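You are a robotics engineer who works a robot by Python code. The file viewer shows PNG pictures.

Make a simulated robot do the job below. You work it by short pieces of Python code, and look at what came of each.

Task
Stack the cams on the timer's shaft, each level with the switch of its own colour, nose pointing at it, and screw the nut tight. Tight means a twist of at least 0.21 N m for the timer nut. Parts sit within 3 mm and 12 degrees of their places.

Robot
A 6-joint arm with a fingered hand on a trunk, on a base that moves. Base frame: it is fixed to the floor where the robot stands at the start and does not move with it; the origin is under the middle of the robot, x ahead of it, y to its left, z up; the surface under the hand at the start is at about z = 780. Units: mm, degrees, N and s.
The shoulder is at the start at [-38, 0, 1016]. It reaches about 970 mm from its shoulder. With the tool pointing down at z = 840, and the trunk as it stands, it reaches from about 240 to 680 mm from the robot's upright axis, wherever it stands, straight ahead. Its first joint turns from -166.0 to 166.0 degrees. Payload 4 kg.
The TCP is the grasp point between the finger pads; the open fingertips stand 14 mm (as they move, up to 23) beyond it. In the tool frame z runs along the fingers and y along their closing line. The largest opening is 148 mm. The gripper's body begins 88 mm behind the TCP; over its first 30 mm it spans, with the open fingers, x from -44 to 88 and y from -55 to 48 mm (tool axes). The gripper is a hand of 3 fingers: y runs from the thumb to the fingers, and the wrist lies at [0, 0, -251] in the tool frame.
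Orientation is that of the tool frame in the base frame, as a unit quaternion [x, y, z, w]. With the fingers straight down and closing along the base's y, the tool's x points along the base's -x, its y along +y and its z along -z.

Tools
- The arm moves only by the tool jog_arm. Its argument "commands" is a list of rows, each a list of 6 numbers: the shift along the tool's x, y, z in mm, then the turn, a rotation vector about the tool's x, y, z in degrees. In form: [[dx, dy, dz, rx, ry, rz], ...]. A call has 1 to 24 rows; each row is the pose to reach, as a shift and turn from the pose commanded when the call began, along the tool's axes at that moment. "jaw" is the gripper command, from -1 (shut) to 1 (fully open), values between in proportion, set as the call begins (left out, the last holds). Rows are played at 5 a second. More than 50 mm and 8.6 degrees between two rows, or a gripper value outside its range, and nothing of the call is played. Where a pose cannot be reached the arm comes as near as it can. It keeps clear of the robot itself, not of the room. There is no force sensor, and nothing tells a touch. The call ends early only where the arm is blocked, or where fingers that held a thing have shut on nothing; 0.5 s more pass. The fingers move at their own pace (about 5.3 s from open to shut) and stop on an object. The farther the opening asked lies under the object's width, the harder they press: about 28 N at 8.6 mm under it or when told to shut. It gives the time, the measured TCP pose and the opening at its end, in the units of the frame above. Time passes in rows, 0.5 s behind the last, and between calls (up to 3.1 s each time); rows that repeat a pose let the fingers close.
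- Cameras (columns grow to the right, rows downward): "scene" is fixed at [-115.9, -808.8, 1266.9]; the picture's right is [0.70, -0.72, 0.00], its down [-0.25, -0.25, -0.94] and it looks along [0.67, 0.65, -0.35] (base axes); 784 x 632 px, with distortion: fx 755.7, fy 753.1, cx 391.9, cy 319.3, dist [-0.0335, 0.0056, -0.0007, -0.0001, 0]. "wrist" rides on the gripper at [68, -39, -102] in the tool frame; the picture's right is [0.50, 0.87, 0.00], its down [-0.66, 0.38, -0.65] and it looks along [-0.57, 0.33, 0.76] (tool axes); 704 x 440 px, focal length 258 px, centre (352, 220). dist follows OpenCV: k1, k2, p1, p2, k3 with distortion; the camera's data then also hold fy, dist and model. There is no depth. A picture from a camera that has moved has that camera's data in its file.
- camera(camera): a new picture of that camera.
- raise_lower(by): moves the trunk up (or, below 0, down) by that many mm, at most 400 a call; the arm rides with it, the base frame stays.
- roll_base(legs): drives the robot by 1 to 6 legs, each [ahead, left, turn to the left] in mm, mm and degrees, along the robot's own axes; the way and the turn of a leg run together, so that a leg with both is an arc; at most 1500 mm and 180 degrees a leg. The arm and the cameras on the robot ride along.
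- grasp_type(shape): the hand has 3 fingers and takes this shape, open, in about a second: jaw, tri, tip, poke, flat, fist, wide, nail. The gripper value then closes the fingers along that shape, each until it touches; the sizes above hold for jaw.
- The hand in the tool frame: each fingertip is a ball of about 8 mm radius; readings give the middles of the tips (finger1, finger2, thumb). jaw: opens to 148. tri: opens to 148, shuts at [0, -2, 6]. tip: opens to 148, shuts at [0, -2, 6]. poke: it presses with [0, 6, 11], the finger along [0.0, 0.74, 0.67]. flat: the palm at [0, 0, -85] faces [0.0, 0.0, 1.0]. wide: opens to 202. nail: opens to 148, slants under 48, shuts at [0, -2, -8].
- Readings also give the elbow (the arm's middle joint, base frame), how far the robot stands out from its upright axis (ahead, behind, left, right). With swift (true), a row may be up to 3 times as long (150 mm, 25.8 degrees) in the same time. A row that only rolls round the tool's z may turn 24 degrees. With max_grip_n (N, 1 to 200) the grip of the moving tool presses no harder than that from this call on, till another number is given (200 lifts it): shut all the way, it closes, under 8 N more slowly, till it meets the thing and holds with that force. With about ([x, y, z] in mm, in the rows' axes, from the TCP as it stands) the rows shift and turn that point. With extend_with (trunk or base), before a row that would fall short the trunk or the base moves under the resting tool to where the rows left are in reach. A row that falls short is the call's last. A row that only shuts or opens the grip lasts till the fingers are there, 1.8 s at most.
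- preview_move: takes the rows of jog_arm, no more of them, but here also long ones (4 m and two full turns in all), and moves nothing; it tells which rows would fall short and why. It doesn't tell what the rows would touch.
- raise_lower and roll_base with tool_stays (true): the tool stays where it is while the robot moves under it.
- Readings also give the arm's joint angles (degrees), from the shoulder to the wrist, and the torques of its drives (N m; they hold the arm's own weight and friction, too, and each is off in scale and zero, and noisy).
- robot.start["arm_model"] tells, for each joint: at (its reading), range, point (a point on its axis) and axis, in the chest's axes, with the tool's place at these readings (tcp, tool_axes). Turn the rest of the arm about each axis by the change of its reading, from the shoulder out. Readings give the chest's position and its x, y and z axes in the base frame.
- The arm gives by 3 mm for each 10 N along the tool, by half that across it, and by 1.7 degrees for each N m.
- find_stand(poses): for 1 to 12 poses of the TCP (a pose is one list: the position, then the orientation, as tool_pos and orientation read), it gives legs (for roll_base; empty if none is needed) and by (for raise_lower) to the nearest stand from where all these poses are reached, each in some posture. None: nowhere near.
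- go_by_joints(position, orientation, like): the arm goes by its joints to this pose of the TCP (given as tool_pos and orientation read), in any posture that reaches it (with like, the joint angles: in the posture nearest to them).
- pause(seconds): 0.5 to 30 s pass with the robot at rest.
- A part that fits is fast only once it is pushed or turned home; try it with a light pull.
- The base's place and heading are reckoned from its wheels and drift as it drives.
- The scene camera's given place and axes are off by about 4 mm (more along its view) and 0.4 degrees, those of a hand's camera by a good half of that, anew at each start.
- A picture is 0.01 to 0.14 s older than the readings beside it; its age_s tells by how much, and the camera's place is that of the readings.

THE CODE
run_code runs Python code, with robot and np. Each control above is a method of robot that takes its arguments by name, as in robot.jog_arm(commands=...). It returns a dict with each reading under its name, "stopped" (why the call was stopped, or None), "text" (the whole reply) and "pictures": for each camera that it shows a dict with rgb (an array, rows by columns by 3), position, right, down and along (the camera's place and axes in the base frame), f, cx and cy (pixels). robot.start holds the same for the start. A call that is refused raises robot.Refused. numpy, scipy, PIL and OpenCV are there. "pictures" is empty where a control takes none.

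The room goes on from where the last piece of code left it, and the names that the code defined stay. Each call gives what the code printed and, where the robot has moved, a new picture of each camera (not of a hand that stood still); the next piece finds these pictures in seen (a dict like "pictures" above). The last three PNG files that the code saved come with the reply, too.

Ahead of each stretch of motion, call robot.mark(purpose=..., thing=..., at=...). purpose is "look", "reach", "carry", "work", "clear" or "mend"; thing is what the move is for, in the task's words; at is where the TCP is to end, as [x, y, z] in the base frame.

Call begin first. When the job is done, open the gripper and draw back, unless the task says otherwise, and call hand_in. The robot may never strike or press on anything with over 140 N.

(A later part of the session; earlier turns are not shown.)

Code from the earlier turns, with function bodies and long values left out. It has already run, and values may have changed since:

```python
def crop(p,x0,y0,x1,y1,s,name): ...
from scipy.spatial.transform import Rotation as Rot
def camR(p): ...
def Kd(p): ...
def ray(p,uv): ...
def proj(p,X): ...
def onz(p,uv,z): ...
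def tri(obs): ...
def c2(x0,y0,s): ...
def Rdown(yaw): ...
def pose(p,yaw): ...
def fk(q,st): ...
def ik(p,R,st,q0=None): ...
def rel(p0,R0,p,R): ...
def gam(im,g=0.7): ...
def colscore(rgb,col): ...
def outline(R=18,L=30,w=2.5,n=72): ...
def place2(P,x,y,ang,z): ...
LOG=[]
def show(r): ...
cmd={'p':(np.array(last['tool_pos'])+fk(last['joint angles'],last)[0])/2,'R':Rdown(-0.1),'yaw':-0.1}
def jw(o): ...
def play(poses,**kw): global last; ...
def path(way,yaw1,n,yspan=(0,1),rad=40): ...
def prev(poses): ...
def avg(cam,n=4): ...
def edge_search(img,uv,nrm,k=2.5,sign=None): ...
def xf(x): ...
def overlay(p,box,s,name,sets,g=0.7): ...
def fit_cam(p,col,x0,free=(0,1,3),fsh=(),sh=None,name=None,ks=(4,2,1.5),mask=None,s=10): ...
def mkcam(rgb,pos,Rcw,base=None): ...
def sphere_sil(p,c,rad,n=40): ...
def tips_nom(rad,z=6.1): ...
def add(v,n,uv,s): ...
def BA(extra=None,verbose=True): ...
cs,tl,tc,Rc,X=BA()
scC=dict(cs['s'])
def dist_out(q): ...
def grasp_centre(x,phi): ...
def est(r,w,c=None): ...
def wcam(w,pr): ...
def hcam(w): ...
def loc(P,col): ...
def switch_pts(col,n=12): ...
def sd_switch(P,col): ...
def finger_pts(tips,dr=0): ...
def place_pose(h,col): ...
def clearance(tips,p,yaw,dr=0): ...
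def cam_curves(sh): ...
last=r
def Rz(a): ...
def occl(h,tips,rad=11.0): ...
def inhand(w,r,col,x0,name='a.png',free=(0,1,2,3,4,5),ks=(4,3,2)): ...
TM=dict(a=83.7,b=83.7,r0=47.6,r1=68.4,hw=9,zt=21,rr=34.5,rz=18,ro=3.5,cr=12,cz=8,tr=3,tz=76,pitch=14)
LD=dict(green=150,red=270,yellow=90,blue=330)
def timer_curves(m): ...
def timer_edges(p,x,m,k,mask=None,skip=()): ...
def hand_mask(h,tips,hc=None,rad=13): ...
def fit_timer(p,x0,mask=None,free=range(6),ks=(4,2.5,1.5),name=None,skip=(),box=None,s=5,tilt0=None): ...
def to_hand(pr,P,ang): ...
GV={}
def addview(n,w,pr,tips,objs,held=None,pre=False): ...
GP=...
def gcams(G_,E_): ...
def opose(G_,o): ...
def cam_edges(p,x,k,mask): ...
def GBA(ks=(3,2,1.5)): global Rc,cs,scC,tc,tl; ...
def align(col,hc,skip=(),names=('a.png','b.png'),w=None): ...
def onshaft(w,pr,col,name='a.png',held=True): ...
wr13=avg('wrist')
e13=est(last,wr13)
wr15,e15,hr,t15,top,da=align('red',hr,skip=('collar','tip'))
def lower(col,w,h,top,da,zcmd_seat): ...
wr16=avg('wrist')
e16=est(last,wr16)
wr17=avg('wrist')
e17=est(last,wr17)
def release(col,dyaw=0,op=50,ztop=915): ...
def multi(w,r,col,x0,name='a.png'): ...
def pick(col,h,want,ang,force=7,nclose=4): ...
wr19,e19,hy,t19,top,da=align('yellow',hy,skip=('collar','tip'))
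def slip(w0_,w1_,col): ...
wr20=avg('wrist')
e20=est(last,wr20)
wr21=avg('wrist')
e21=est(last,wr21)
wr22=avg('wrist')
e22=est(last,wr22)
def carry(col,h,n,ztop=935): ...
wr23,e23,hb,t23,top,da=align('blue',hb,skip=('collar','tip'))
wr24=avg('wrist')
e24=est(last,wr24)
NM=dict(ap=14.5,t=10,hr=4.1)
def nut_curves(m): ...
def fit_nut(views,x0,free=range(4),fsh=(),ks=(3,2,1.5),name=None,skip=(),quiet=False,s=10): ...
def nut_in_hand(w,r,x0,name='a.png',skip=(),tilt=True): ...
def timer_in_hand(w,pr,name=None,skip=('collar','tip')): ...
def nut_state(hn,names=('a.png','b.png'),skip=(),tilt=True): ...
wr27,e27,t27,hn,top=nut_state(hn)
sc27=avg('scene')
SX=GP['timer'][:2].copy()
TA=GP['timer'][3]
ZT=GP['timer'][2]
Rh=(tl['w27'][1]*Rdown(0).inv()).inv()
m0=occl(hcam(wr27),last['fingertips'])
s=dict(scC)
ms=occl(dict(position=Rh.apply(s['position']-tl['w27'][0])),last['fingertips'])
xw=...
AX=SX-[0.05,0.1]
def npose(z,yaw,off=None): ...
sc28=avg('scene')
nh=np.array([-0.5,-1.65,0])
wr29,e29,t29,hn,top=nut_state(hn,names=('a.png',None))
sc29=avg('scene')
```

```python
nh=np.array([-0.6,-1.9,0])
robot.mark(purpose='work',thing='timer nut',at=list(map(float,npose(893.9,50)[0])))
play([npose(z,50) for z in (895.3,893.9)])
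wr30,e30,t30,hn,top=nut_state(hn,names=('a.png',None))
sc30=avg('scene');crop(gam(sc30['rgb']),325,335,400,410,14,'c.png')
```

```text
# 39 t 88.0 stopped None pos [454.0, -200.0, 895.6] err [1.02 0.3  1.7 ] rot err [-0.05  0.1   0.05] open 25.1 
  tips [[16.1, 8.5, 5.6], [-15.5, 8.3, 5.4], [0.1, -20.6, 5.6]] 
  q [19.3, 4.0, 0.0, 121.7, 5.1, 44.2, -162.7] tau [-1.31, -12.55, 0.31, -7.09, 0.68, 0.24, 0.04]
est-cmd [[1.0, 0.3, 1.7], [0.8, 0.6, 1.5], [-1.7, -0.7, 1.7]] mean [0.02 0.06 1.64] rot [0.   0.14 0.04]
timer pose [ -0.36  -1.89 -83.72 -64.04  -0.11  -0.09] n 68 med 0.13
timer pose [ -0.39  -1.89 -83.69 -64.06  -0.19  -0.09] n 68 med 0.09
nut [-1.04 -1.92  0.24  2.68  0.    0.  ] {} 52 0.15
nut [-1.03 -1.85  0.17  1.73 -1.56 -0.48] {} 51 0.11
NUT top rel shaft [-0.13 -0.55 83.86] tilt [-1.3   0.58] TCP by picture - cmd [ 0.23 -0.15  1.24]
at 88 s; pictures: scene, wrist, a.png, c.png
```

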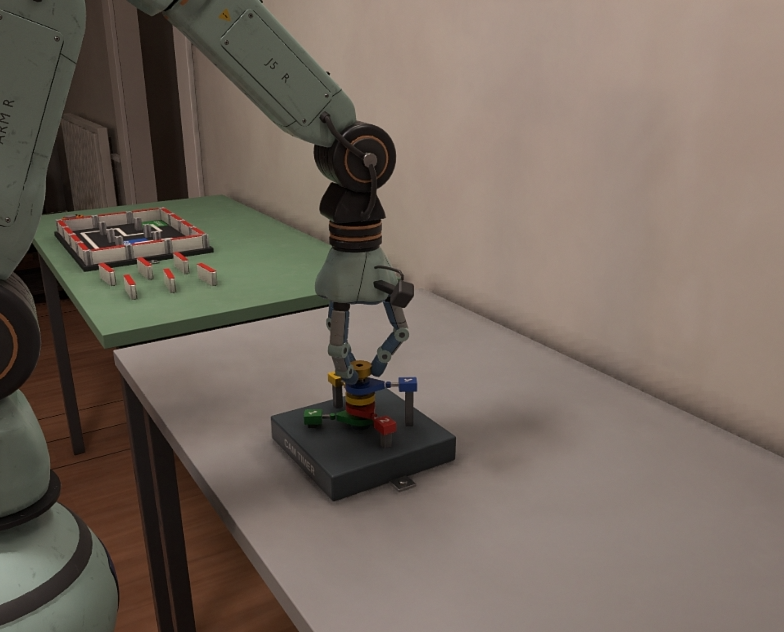

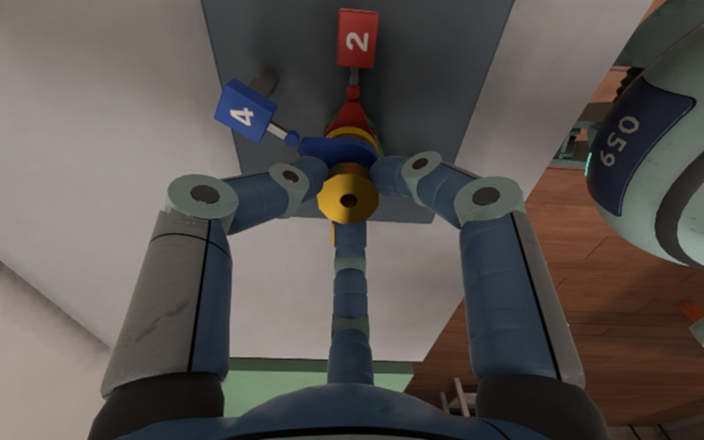

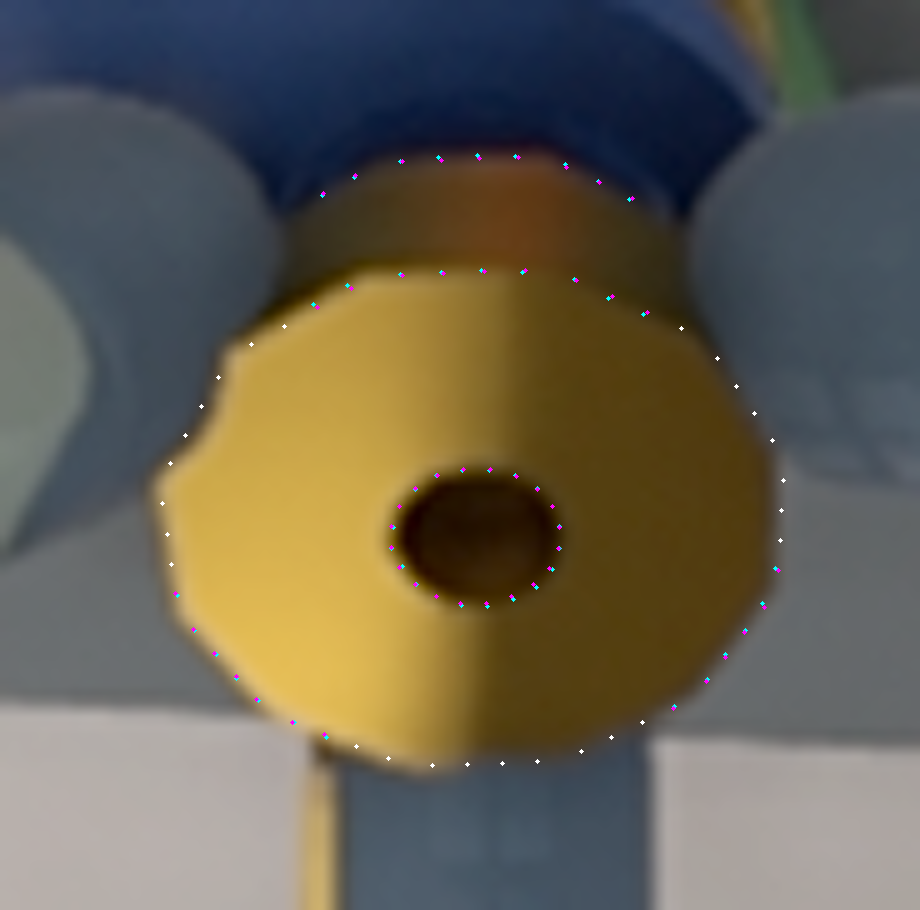

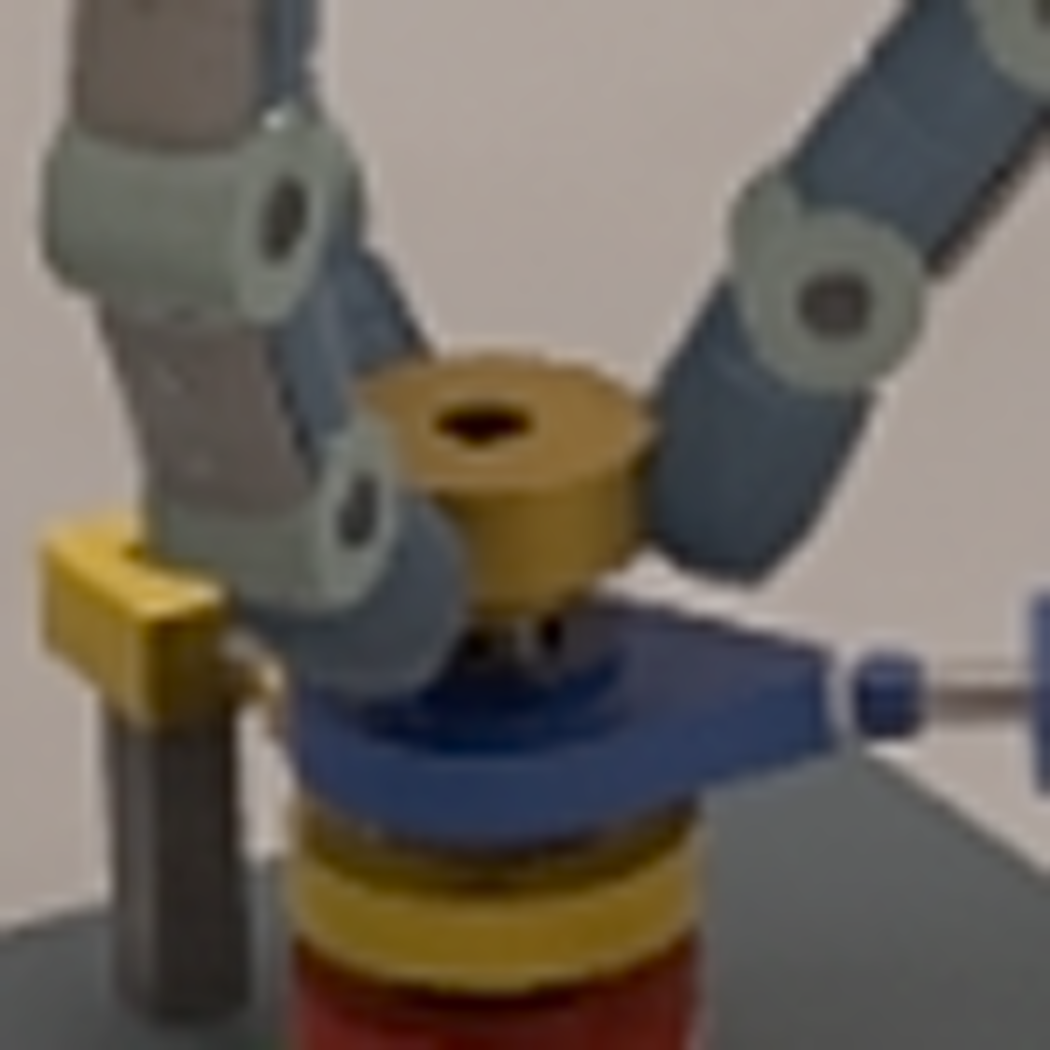

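```python
def turn(z1,y1,off,step=23.6,lead=0,**kw):
    """turn about the shaft axis; off = the axis in the hand frame at the end"""
    global last
    y0=cmd['yaw'];p0=cmd['p'].copy();off0=Rz(-y0).apply(np.r_[AX,p0[2]]-p0);n=max(1,int(np.ceil(abs(y1-y0)/step)))
    rows=[[0.]*6]*lead
    for f in np.linspace(0,1,n+1)[1:]:
        y=y0+(y1-y0)*f;p=npose(p0[2]+(z1-p0[2])*f,y,off0+(np.array(off)-off0)*f)[0]
        rows.append([*map(float,cmd['R'].inv().apply(p-p0)),0.,0.,float(y0-y)])
    try: r=robot.jog_arm(commands=rows,**kw)
    except robot.Refused as e:
        print('refused',e);r=robot.jog_arm(commands=rows,swift=True,**kw)
    cmd.update(p=p,yaw=y1,R=Rdown(y1));last=r;LOG.append((dict(cmd),r))
    e=(Rot.from_quat(r['orientation'])*cmd['R'].inv()).as_rotvec(degrees=True)
    print('#',len(LOG)-1,'t',r['t'],'stopped',r['stopped'],'pos',r['tool_pos'],'err',np.array(r['tool_pos'])-cmd['p'],'rot err',e,'open',r['opening'],'\n  tips',r['fingertips'],'\n  q',r['joint angles'],'tau',r['joint torques'])
    return r
print(robot.preview_move(commands=[[0,0,0,0,0,float(a)] for a in np.linspace(0,330,15)[1:]])['text'])
robot.mark(purpose='work',thing='timer nut',at=list(map(float,npose(892.6,-280)[0])))
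turn(892.6,-280,nh)
wr31,e31,t31,hn,top=nut_state(hn,names=('a.png',None))
sc31=avg('scene');crop(gam(sc31['rgb']),325,335,400,410,14,'c.png')
```

```text
every row is in reach
fingertips at the last pose, as now bent (base frame): [[441.0, -214.0, 888.0], [447.0, -182.0, 889.0], [474.0, -203.0, 888.0]]
# 40 t 91.2 stopped None pos [452.5, -200.8, 895.2] err [0.22 0.26 2.6 ] rot err [ 0.09  0.07 -0.14] open 24.5 
  tips [[16.1, 8.5, 5.6], [-15.8, 9.0, 5.2], [0.1, -20.6, 5.6]] 
  q [19.7, 4.0, 0.0, 122.0, 5.4, 43.8, 166.9] tau [-0.87, -12.19, 0.92, -6.71, 0.44, 0.18, 0.05]
est-cmd [[0.2, 0.3, 2.6], [0.3, -0.4, 1.6], [1.0, -1.4, 2.6]] mean [ 0.48 -0.51  2.26] rot [ 0.04  0.01 -0.13]
timer pose [ -0.23  -1.86 -82.5  -94.05  -0.01   0.04] n 117 med 0.15
timer pose [ -0.3   -1.86 -82.52 -94.09  -0.11  -0.03] n 111 med 0.1
nut [-0.29 -1.93 -0.22  3.36  0.    0.  ] {} 47 0.12
nut [-0.39 -2.   -0.06  3.1  -0.05  0.41] {} 48 0.1
NUT top rel shaft [ 0.28 -0.09 82.47] tilt [0.14 0.43] TCP by picture - cmd [ 0.19 -0.18  1.37]
at 91 s; pictures: scene, wrist, a.png, c.png
```

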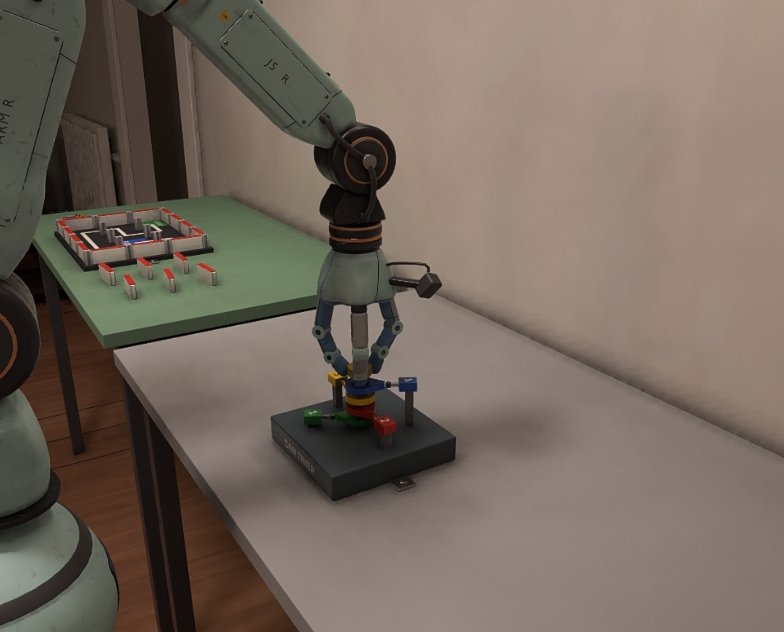

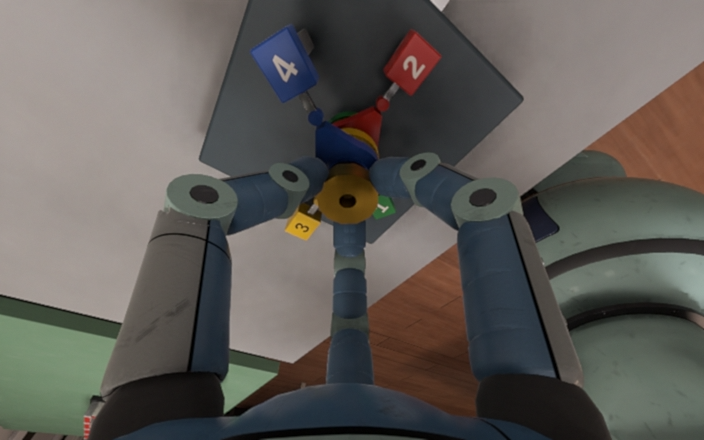

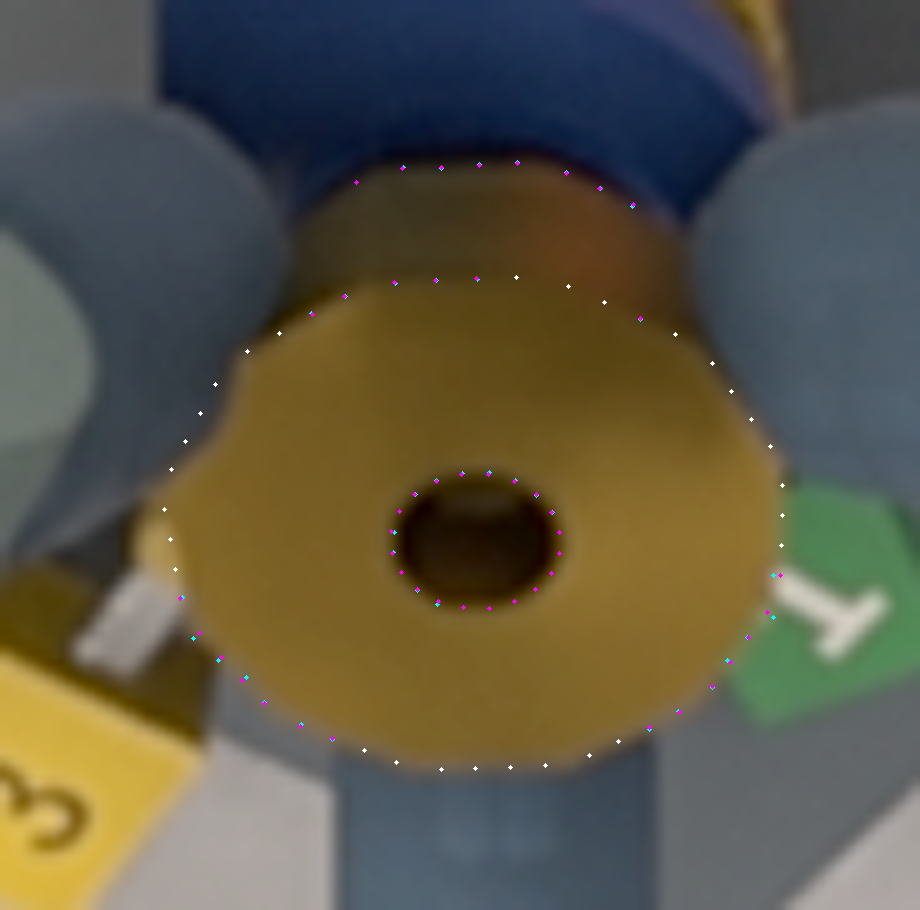

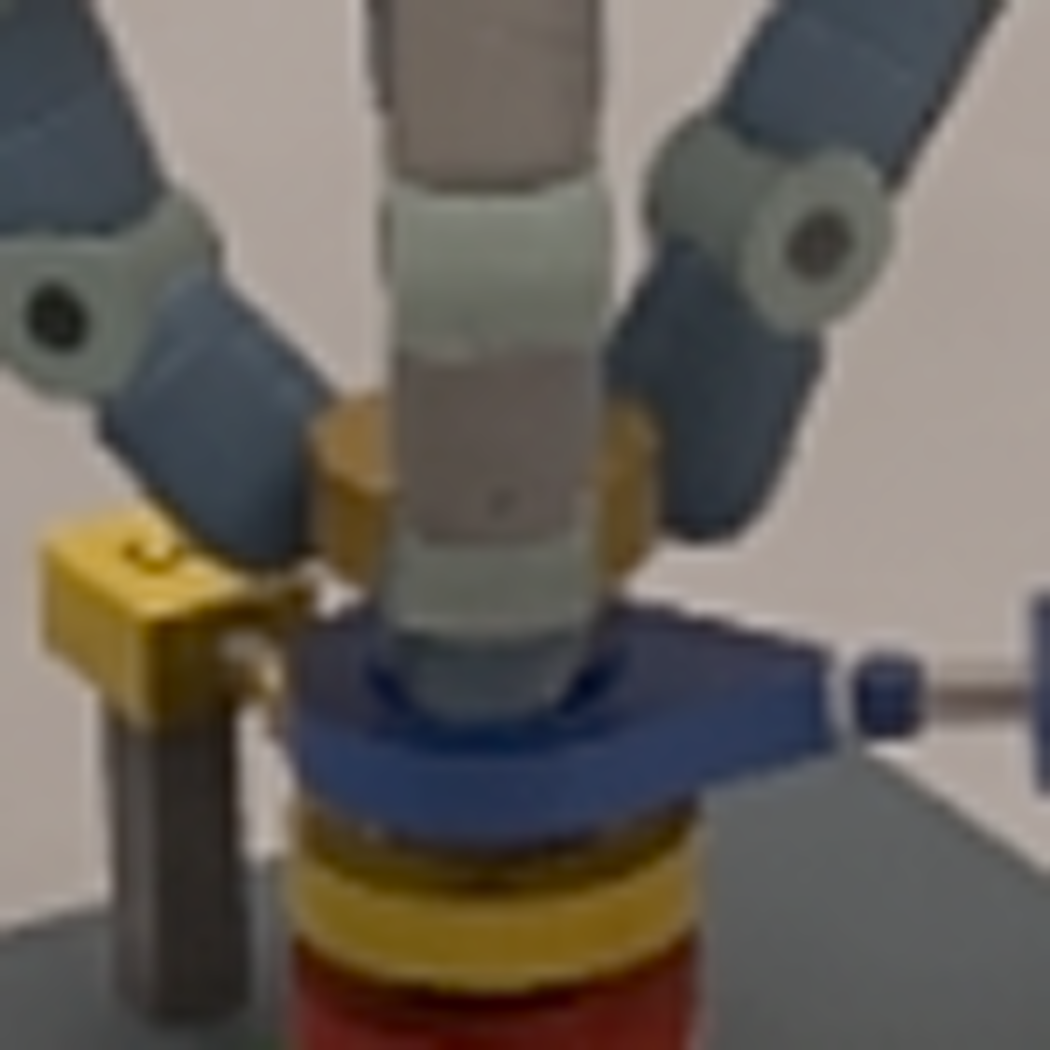

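```python
z0v=np.zeros(3)
robot.mark(purpose='work',thing='timer nut',at=[*map(float,AX),894.4])
turn(894.4,52.5,z0v,step=23.8,lead=1,jaw=jw(41))
wr32,e32,t32,hn,top=nut_state([0,0,-.5,0],names=('a.png',None))
sc32=avg('scene');crop(gam(sc32['rgb']),325,335,400,410,14,'c.png')
```

```text
# 41 t 95.3 stopped None pos [454.1, -200.4, 893.0] err [ 0.05  1.58 -1.4 ] rot err [-0.15  0.05  0.32] open 40.9 
  tips [[25.1, 15.0, 6.0], [-24.7, 14.1, 6.5], [-0.1, -28.4, 5.8]] 
  q [19.6, 4.1, 0.0, 121.8, 5.3, 43.7, -165.9] tau [0.69, -13.28, 0.45, -7.33, 0.16, 0.19, 0.03]
est-cmd [[0.1, 1.6, -1.4], [0.7, 0.3, -0.1], [0.4, -0.5, -0.2]] mean [ 0.39  0.46 -0.57] rot [-0.07 -0.06  0.3 ]
timer pose [ -0.33   0.6  -82.82 -66.82   0.09  -0.02] n 68 med 0.11
timer pose [ -0.35   0.57 -82.81 -66.83   0.04  -0.01] n 69 med 0.1
nut [-0.78  0.17 -0.12 -0.03  0.    0.  ] {} 88 0.2
nut [-0.73  0.22 -0.22 -0.23 -0.03 -0.47] {} 87 0.19
NUT top rel shaft [ 0.01 -0.47 82.59] tilt [-0.33 -0.32] TCP by picture - cmd [ 0.67  0.08 -0.15]
at 95 s; pictures: scene, wrist, a.png, c.png
```

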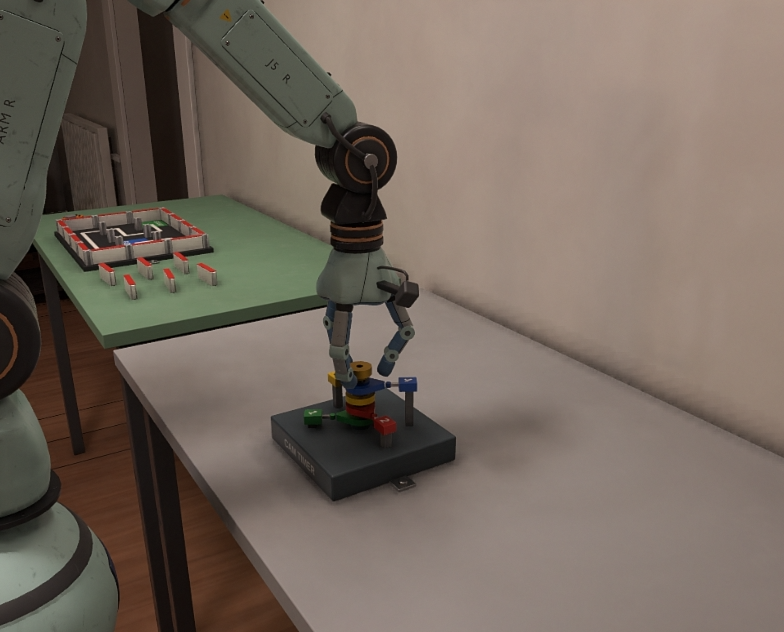

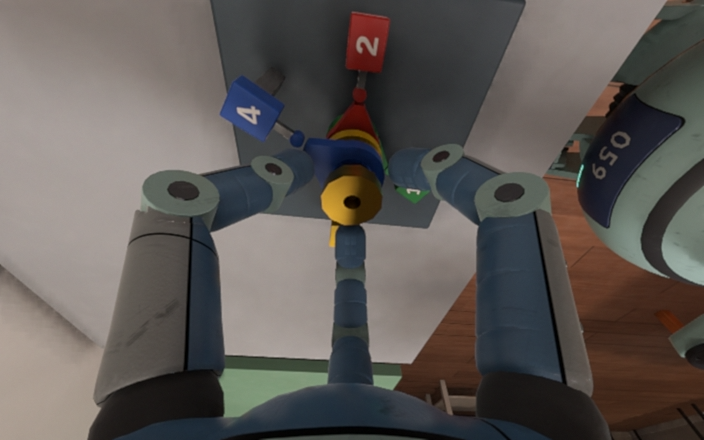

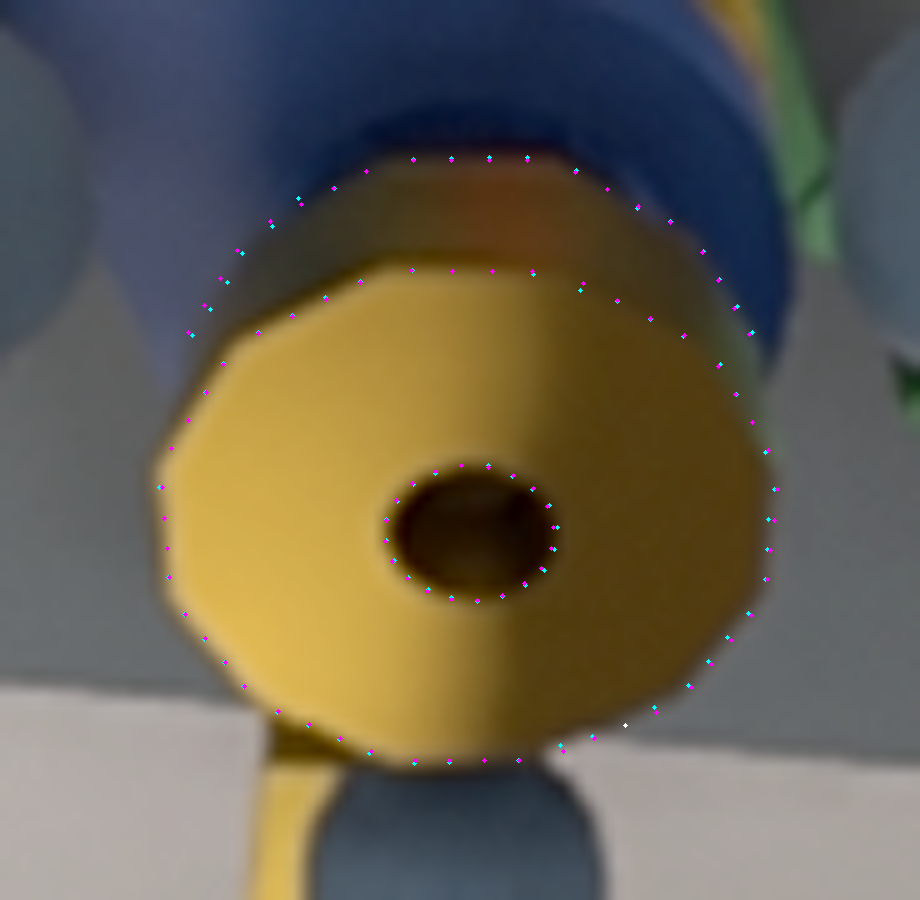

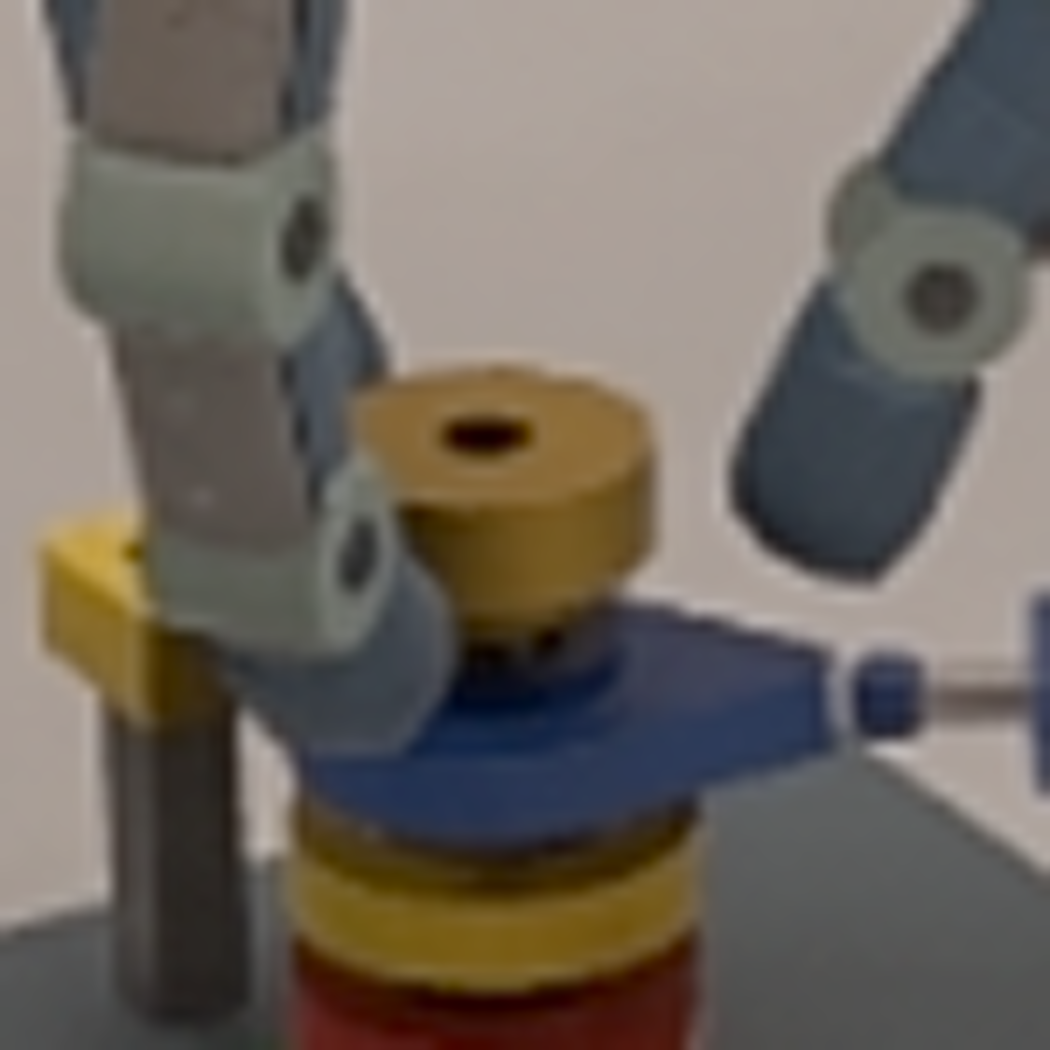

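```python
AX=SX-[0.25,0.15]
robot.mark(purpose='work',thing='timer nut',at=[*map(float,AX),892.7])
turn(892.7,-277.5,z0v,step=23.8,lead=2,jaw=-1,max_grip_n=10)
wr33,e33,t33,hn,top=nut_state([0,0,-.5,0],names=('a.png',None))
```

```text
# 42 t 99.9 stopped None pos [453.4, -201.4, 891.8] err [-0.45  0.63 -0.9 ] rot err [-0.02 -0.32 -0.04] open 23.7 
  tips [[17.0, 8.5, 6.4], [-17.0, 10.1, 4.4], [0.6, -19.5, 6.4]] 
  q [19.7, 4.2, 0.0, 122.0, 5.4, 43.3, 164.1] tau [-0.45, -13.14, 1.04, -5.76, 0.55, 0.77, 0.07]
est-cmd [[-0.4, 0.6, -0.9], [0.6, -0.3, -0.0], [0.6, -2.9, -0.7]] mean [ 0.27 -0.86 -0.55] rot [-0.04 -0.29  0.03]
timer pose [  0.61   0.84 -81.11 -96.66   0.3   -0.  ] n 108 med 0.1
timer pose [  0.6    0.83 -81.1  -96.63   0.25  -0.02] n 104 med 0.08
nut [ 0.72  0.58 -0.58  4.04  0.    0.  ] {} 48 0.2
nut [ 0.67  0.53 -0.48  3.96  0.34  0.44] {} 49 0.17
NUT top rel shaft [-0.05  0.1  80.63] tilt [0.15 0.44] TCP by picture - cmd [ 0.65 -0.48 -0.15]
at 100 s; pictures: scene, wrist, a.png
```

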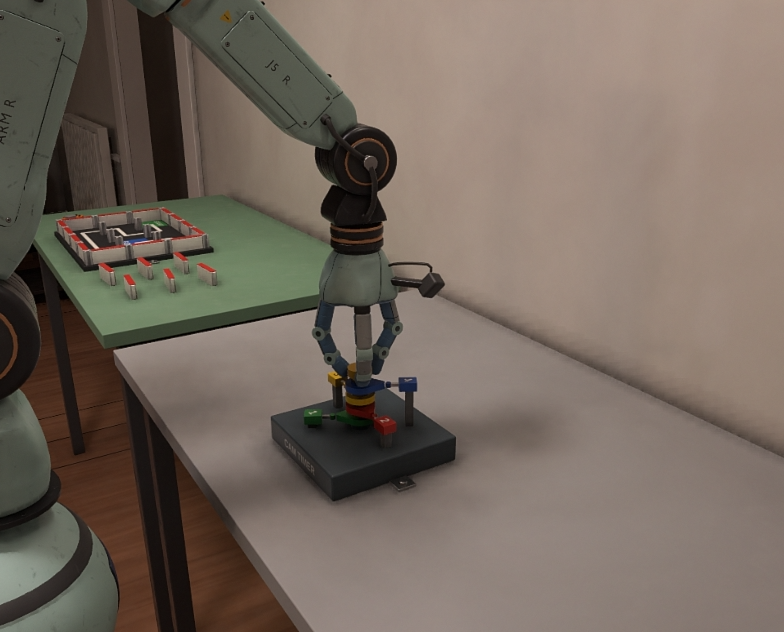

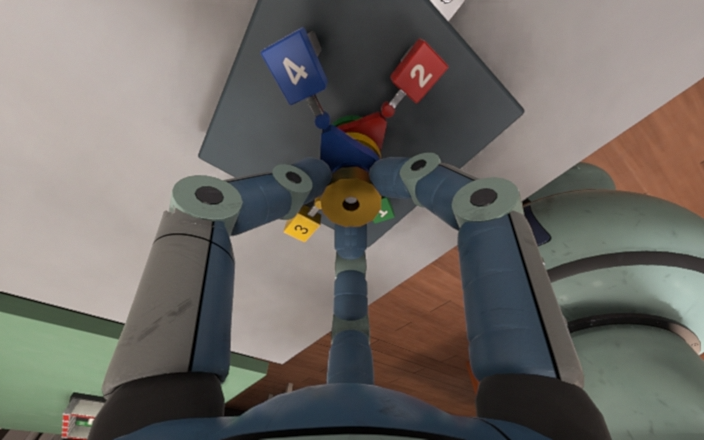

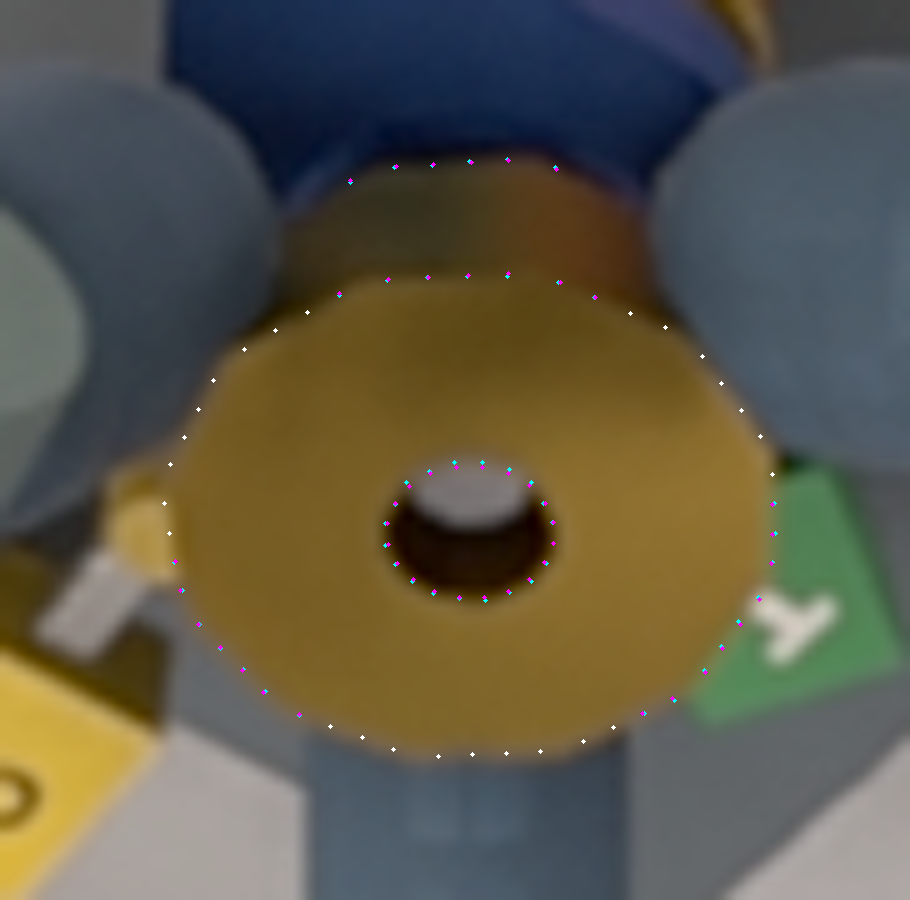

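```python
def nut_height(w,t,hn,sc=None):
    """nut height and angle with its centre held on the shaft axis"""
    h=hcam(w);Rt=xf(t);c=mkcam(w['rgb'],Rz(TA).apply(Rt.inv().apply(h['position']-t[:3]))+[*SX,ZT],Rz(TA)*Rt.inv()*Rot.from_matrix(camR(h).T))
    m0=occl(h,last['fingertips']);back=lambda X_:Rt.apply(Rz(-TA).apply(X_-[*SX,ZT]))+t[:3]
    x=fit_nut([(c,lambda X_,uv,lab:m0(back(X_),uv,lab))],[*SX,ZT+hn[2]-t[2],hn[3]-t[3]+TA],free=(2,3),quiet=True)[0]
    out=[x[2]-ZT,x[3]%30]
    if sc is not None:
        s=dict(scC);s['rgb']=sc['rgb'];ms=occl(dict(position=back(s['position'])),last['fingertips'])
        out.append(fit_nut([(s,lambda X_,uv,lab:ms(back(X_),uv,lab))],x,free=(2,),quiet=True,ks=(2,1.5))[0][2]-ZT)
    print('HEIGHT wrist, angle mod 30, height scene',np.array(out));return out
robot.mark(purpose='work',thing='timer nut',at=[*map(float,AX),890.6])
turn(892.6,55,z0v,step=23.8,lead=1,jaw=jw(41))
wr34,e34,t34,hn,top=nut_state([0,0,-.5,1],names=(None,None),tilt=False)
sc34=avg('scene');nut_height(wr34,t34,hn,sc34);nut_height(wr32,t32,[0,0,-.2,0],sc32)
turn(890.6,-277.5,z0v,step=23.8,lead=2,jaw=-1,max_grip_n=10)
wr35,e35,t35,hn,top=nut_state([0,0,-.5,3],names=('a.png',None),tilt=False);nut_height(wr35,t35,hn)
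crop(gam(sc34['rgb']),325,335,400,410,14,'c.png')
```

```text
# 43 t 104.1 stopped None pos [454.6, -201.8, 892.1] err [ 0.75  0.23 -0.5 ] rot err [0.   0.   0.13] open 40.8 
  tips [[25.2, 14.2, 5.7], [-24.8, 13.4, 5.9], [0.1, -28.9, 5.7]] 
  q [19.7, 4.5, 0.0, 121.7, 5.4, 43.7, -168.3] tau [0.25, -13.48, 0.5, -7.53, 0.13, 0.4, 0.02]
est-cmd [[0.8, 0.2, -0.5], [0.6, -0.1, -0.6], [-0.4, -0.5, -2.5]] mean [ 0.31 -0.12 -1.19] rot [0.01 0.09 0.06]
timer pose [  0.43   0.1  -80.48 -68.94  -0.08  -0.04] n 83 med 0.16
timer pose [  0.4    0.07 -80.45 -68.98  -0.17  -0.02] n 81 med 0.09
nut [ -0.12  -0.09   1.21 -24.09   0.     0.  ] {} 72 0.24
NUT top rel shaft [ 0.05 -0.64 81.66] tilt [ 0.15 -0.08] TCP by picture - cmd [ 0.29 -0.34 -0.71]
HEIGHT wrist, angle mod 30, height scene [80.83 25.41 80.97]
HEIGHT wrist, angle mod 30, height scene [81.92 23.01 82.12]
# 44 t 108.7 stopped None pos [454.2, -201.4, 890.4] err [ 0.35  0.63 -0.2 ] rot err [-0.15  0.17 -0.04] open 24.7 
  tips [[17.0, 9.6, 6.4], [-18.1, 10.0, 5.1], [0.2, -18.8, 6.3]] 
  q [19.5, 4.7, 0.0, 121.8, 5.2, 43.4, 164.5] tau [0.54, -14.03, 0.2, -6.74, 0.29, 0.28, 0.12]
est-cmd [[0.4, 0.6, -0.2], [0.9, 0.5, -0.5], [0.2, -1.0, -1.0]] mean [ 0.48  0.07 -0.58] rot [-0.08  0.16 -0.02]
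timer pose [ -0.01   0.03 -78.43 -96.57  -0.15  -0.1 ] n 108 med 0.18
timer pose [ -0.04   0.02 -78.46 -96.58  -0.28  -0.18] n 104 med 0.11
nut [-0.09  0.36  1.16  3.69  0.    0.  ] {} 53 0.16
NUT top rel shaft [ 0.08  0.19 79.62] tilt [0.3  0.14] TCP by picture - cmd [ 0.7   0.39 -0.7 ]
HEIGHT wrist, angle mod 30, height scene [79.79 25.82]
at 109 s; pictures: scene, wrist, a.png, c.png
```

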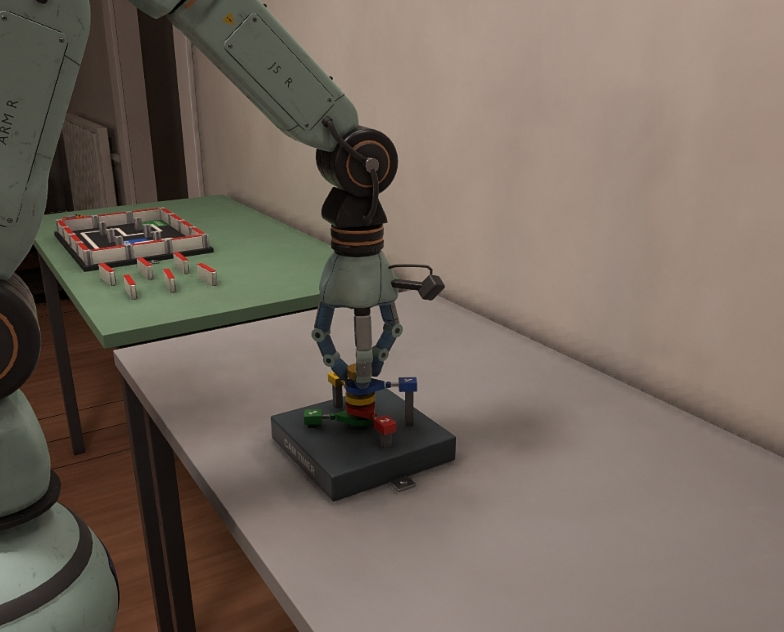

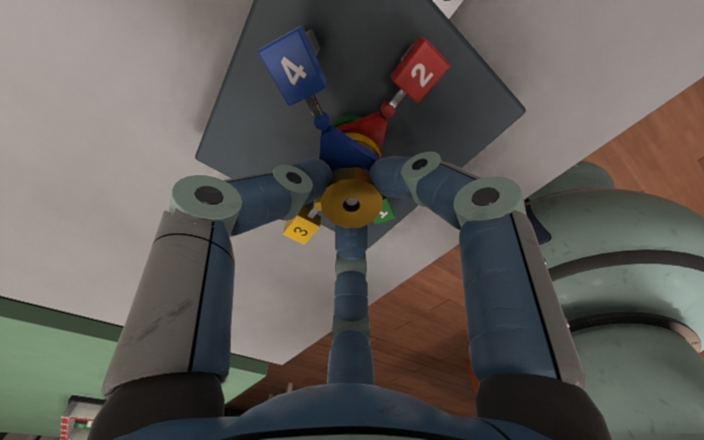

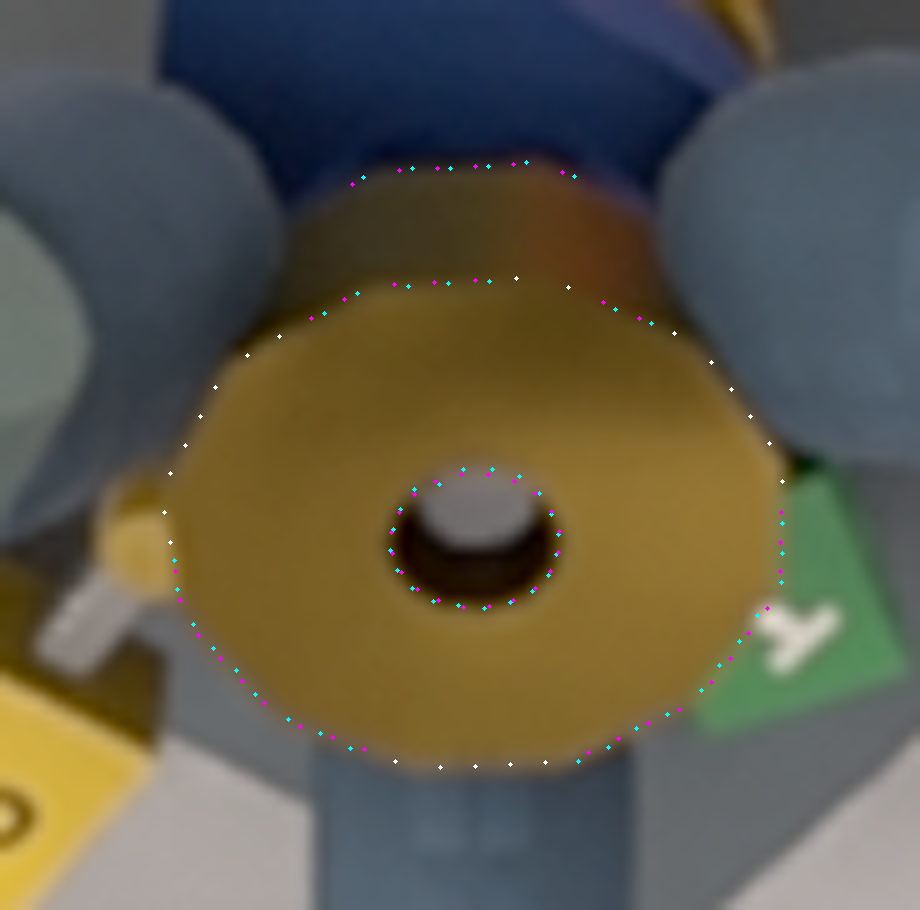

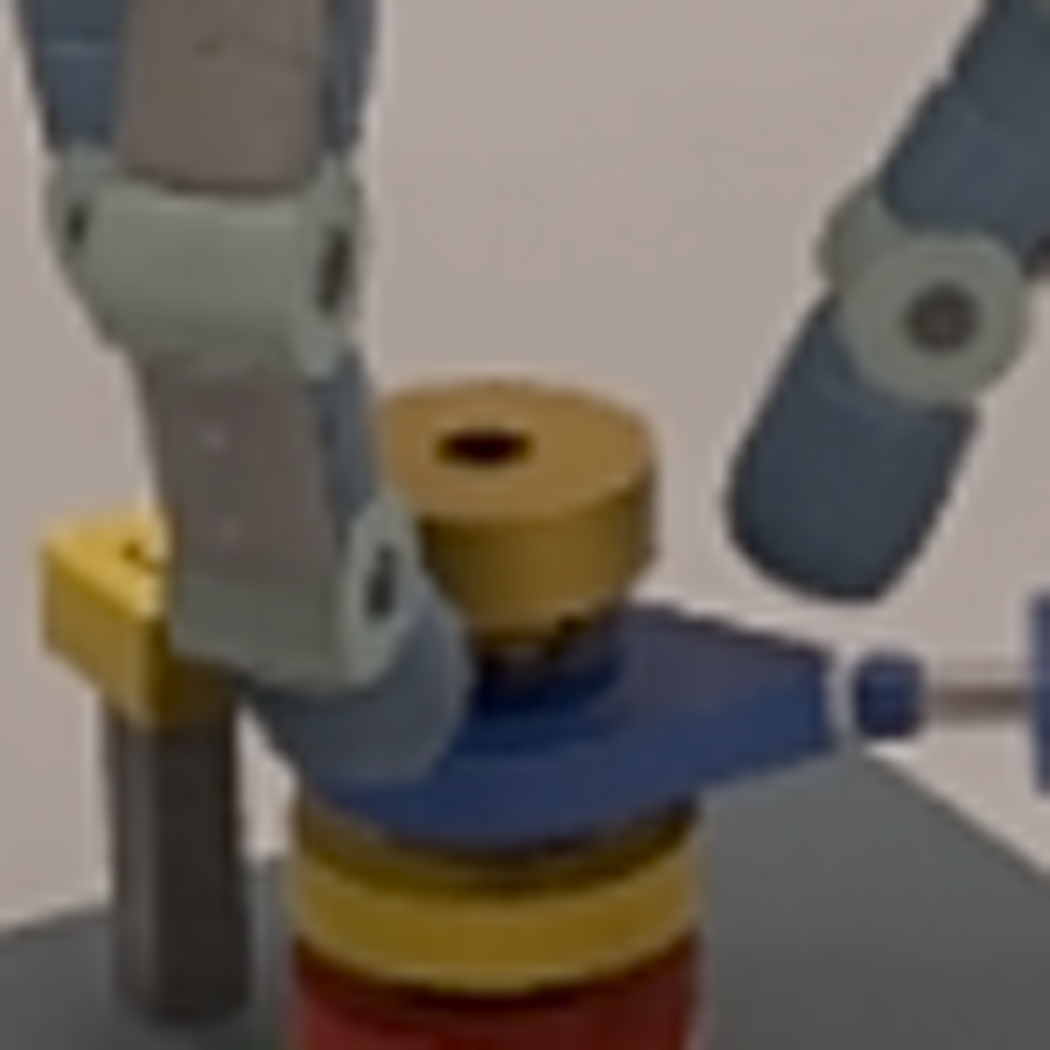

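```python
robot.mark(purpose='work',thing='timer nut',at=[*map(float,AX),890.5])
turn(891.9,55,z0v,step=23.8,lead=1,jaw=jw(41))
def quick(hz=0,ha=0,scene=True,name=None):
    import io,contextlib
    with contextlib.redirect_stdout(io.StringIO()):
        w=avg('wrist',3);pr=est(last,w);t=timer_in_hand(w,pr)
        h=hcam(w);vs=[(h,occl(h,last['fingertips']))];c=t[:3]+xf(t).apply([0,0,hz-t[2]])
        x=min([fit_nut(vs,[*c,ha+a],quiet=True) for a in (-10,-5,0,5,10,15)],key=lambda q:q[2])[0];x[3]=(x[3]-ha+15)%30-15+ha
        x=fit_nut(vs,x,ks=(1.5,1.5),name=name)[0]
    sc=avg('scene') if scene else None
    print('nut in hand',x[:4]);nut_height(w,t,x,sc);return w,sc,x
w,sc36,x=quick()
turn(890.5,-277.5,z0v,step=23.8,lead=2,jaw=-1,max_grip_n=10)
w,_,x=quick(0,3,False,'a.png')
crop(gam(sc36['rgb']),325,335,400,410,14,'c.png')
```

```text
# 45 t 112.9 stopped None pos [454.4, -201.3, 893.1] err [0.55 0.73 1.2 ] rot err [-0.05 -0.15 -0.08] open 41.2 
  tips [[25.5, 14.0, 6.1], [-25.8, 14.3, 6.4], [0.2, -28.8, 6.7]] 
  q [19.7, 4.4, 0.0, 121.9, 5.5, 43.3, -168.3] tau [0.29, -12.31, 0.64, -7.5, 0.23, 0.27, 0.08]
nut in hand [-0.31  0.1  -0.03  0.22]
HEIGHT wrist, angle mod 30, height scene [79.59 25.48 79.82]
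# 46 t 117.5 stopped None pos [453.3, -201.9, 890.1] err [-0.55  0.13 -0.4 ] rot err [-0.01 -0.16  0.21] open 24.4 
  tips [[17.1, 10.4, 5.2], [-17.0, 9.5, 4.8], [-0.3, -19.7, 6.0]] 
  q [19.7, 4.5, 0.0, 122.2, 5.5, 43.0, 163.9] tau [-0.51, -13.05, 0.48, -7.47, 0.45, 0.35, 0.04]
nut in hand [ 0.35 -0.16 -0.03  1.14]
HEIGHT wrist, angle mod 30, height scene [78.66 24.  ]
at 117 s; pictures: scene, wrist, a.png, c.png
```

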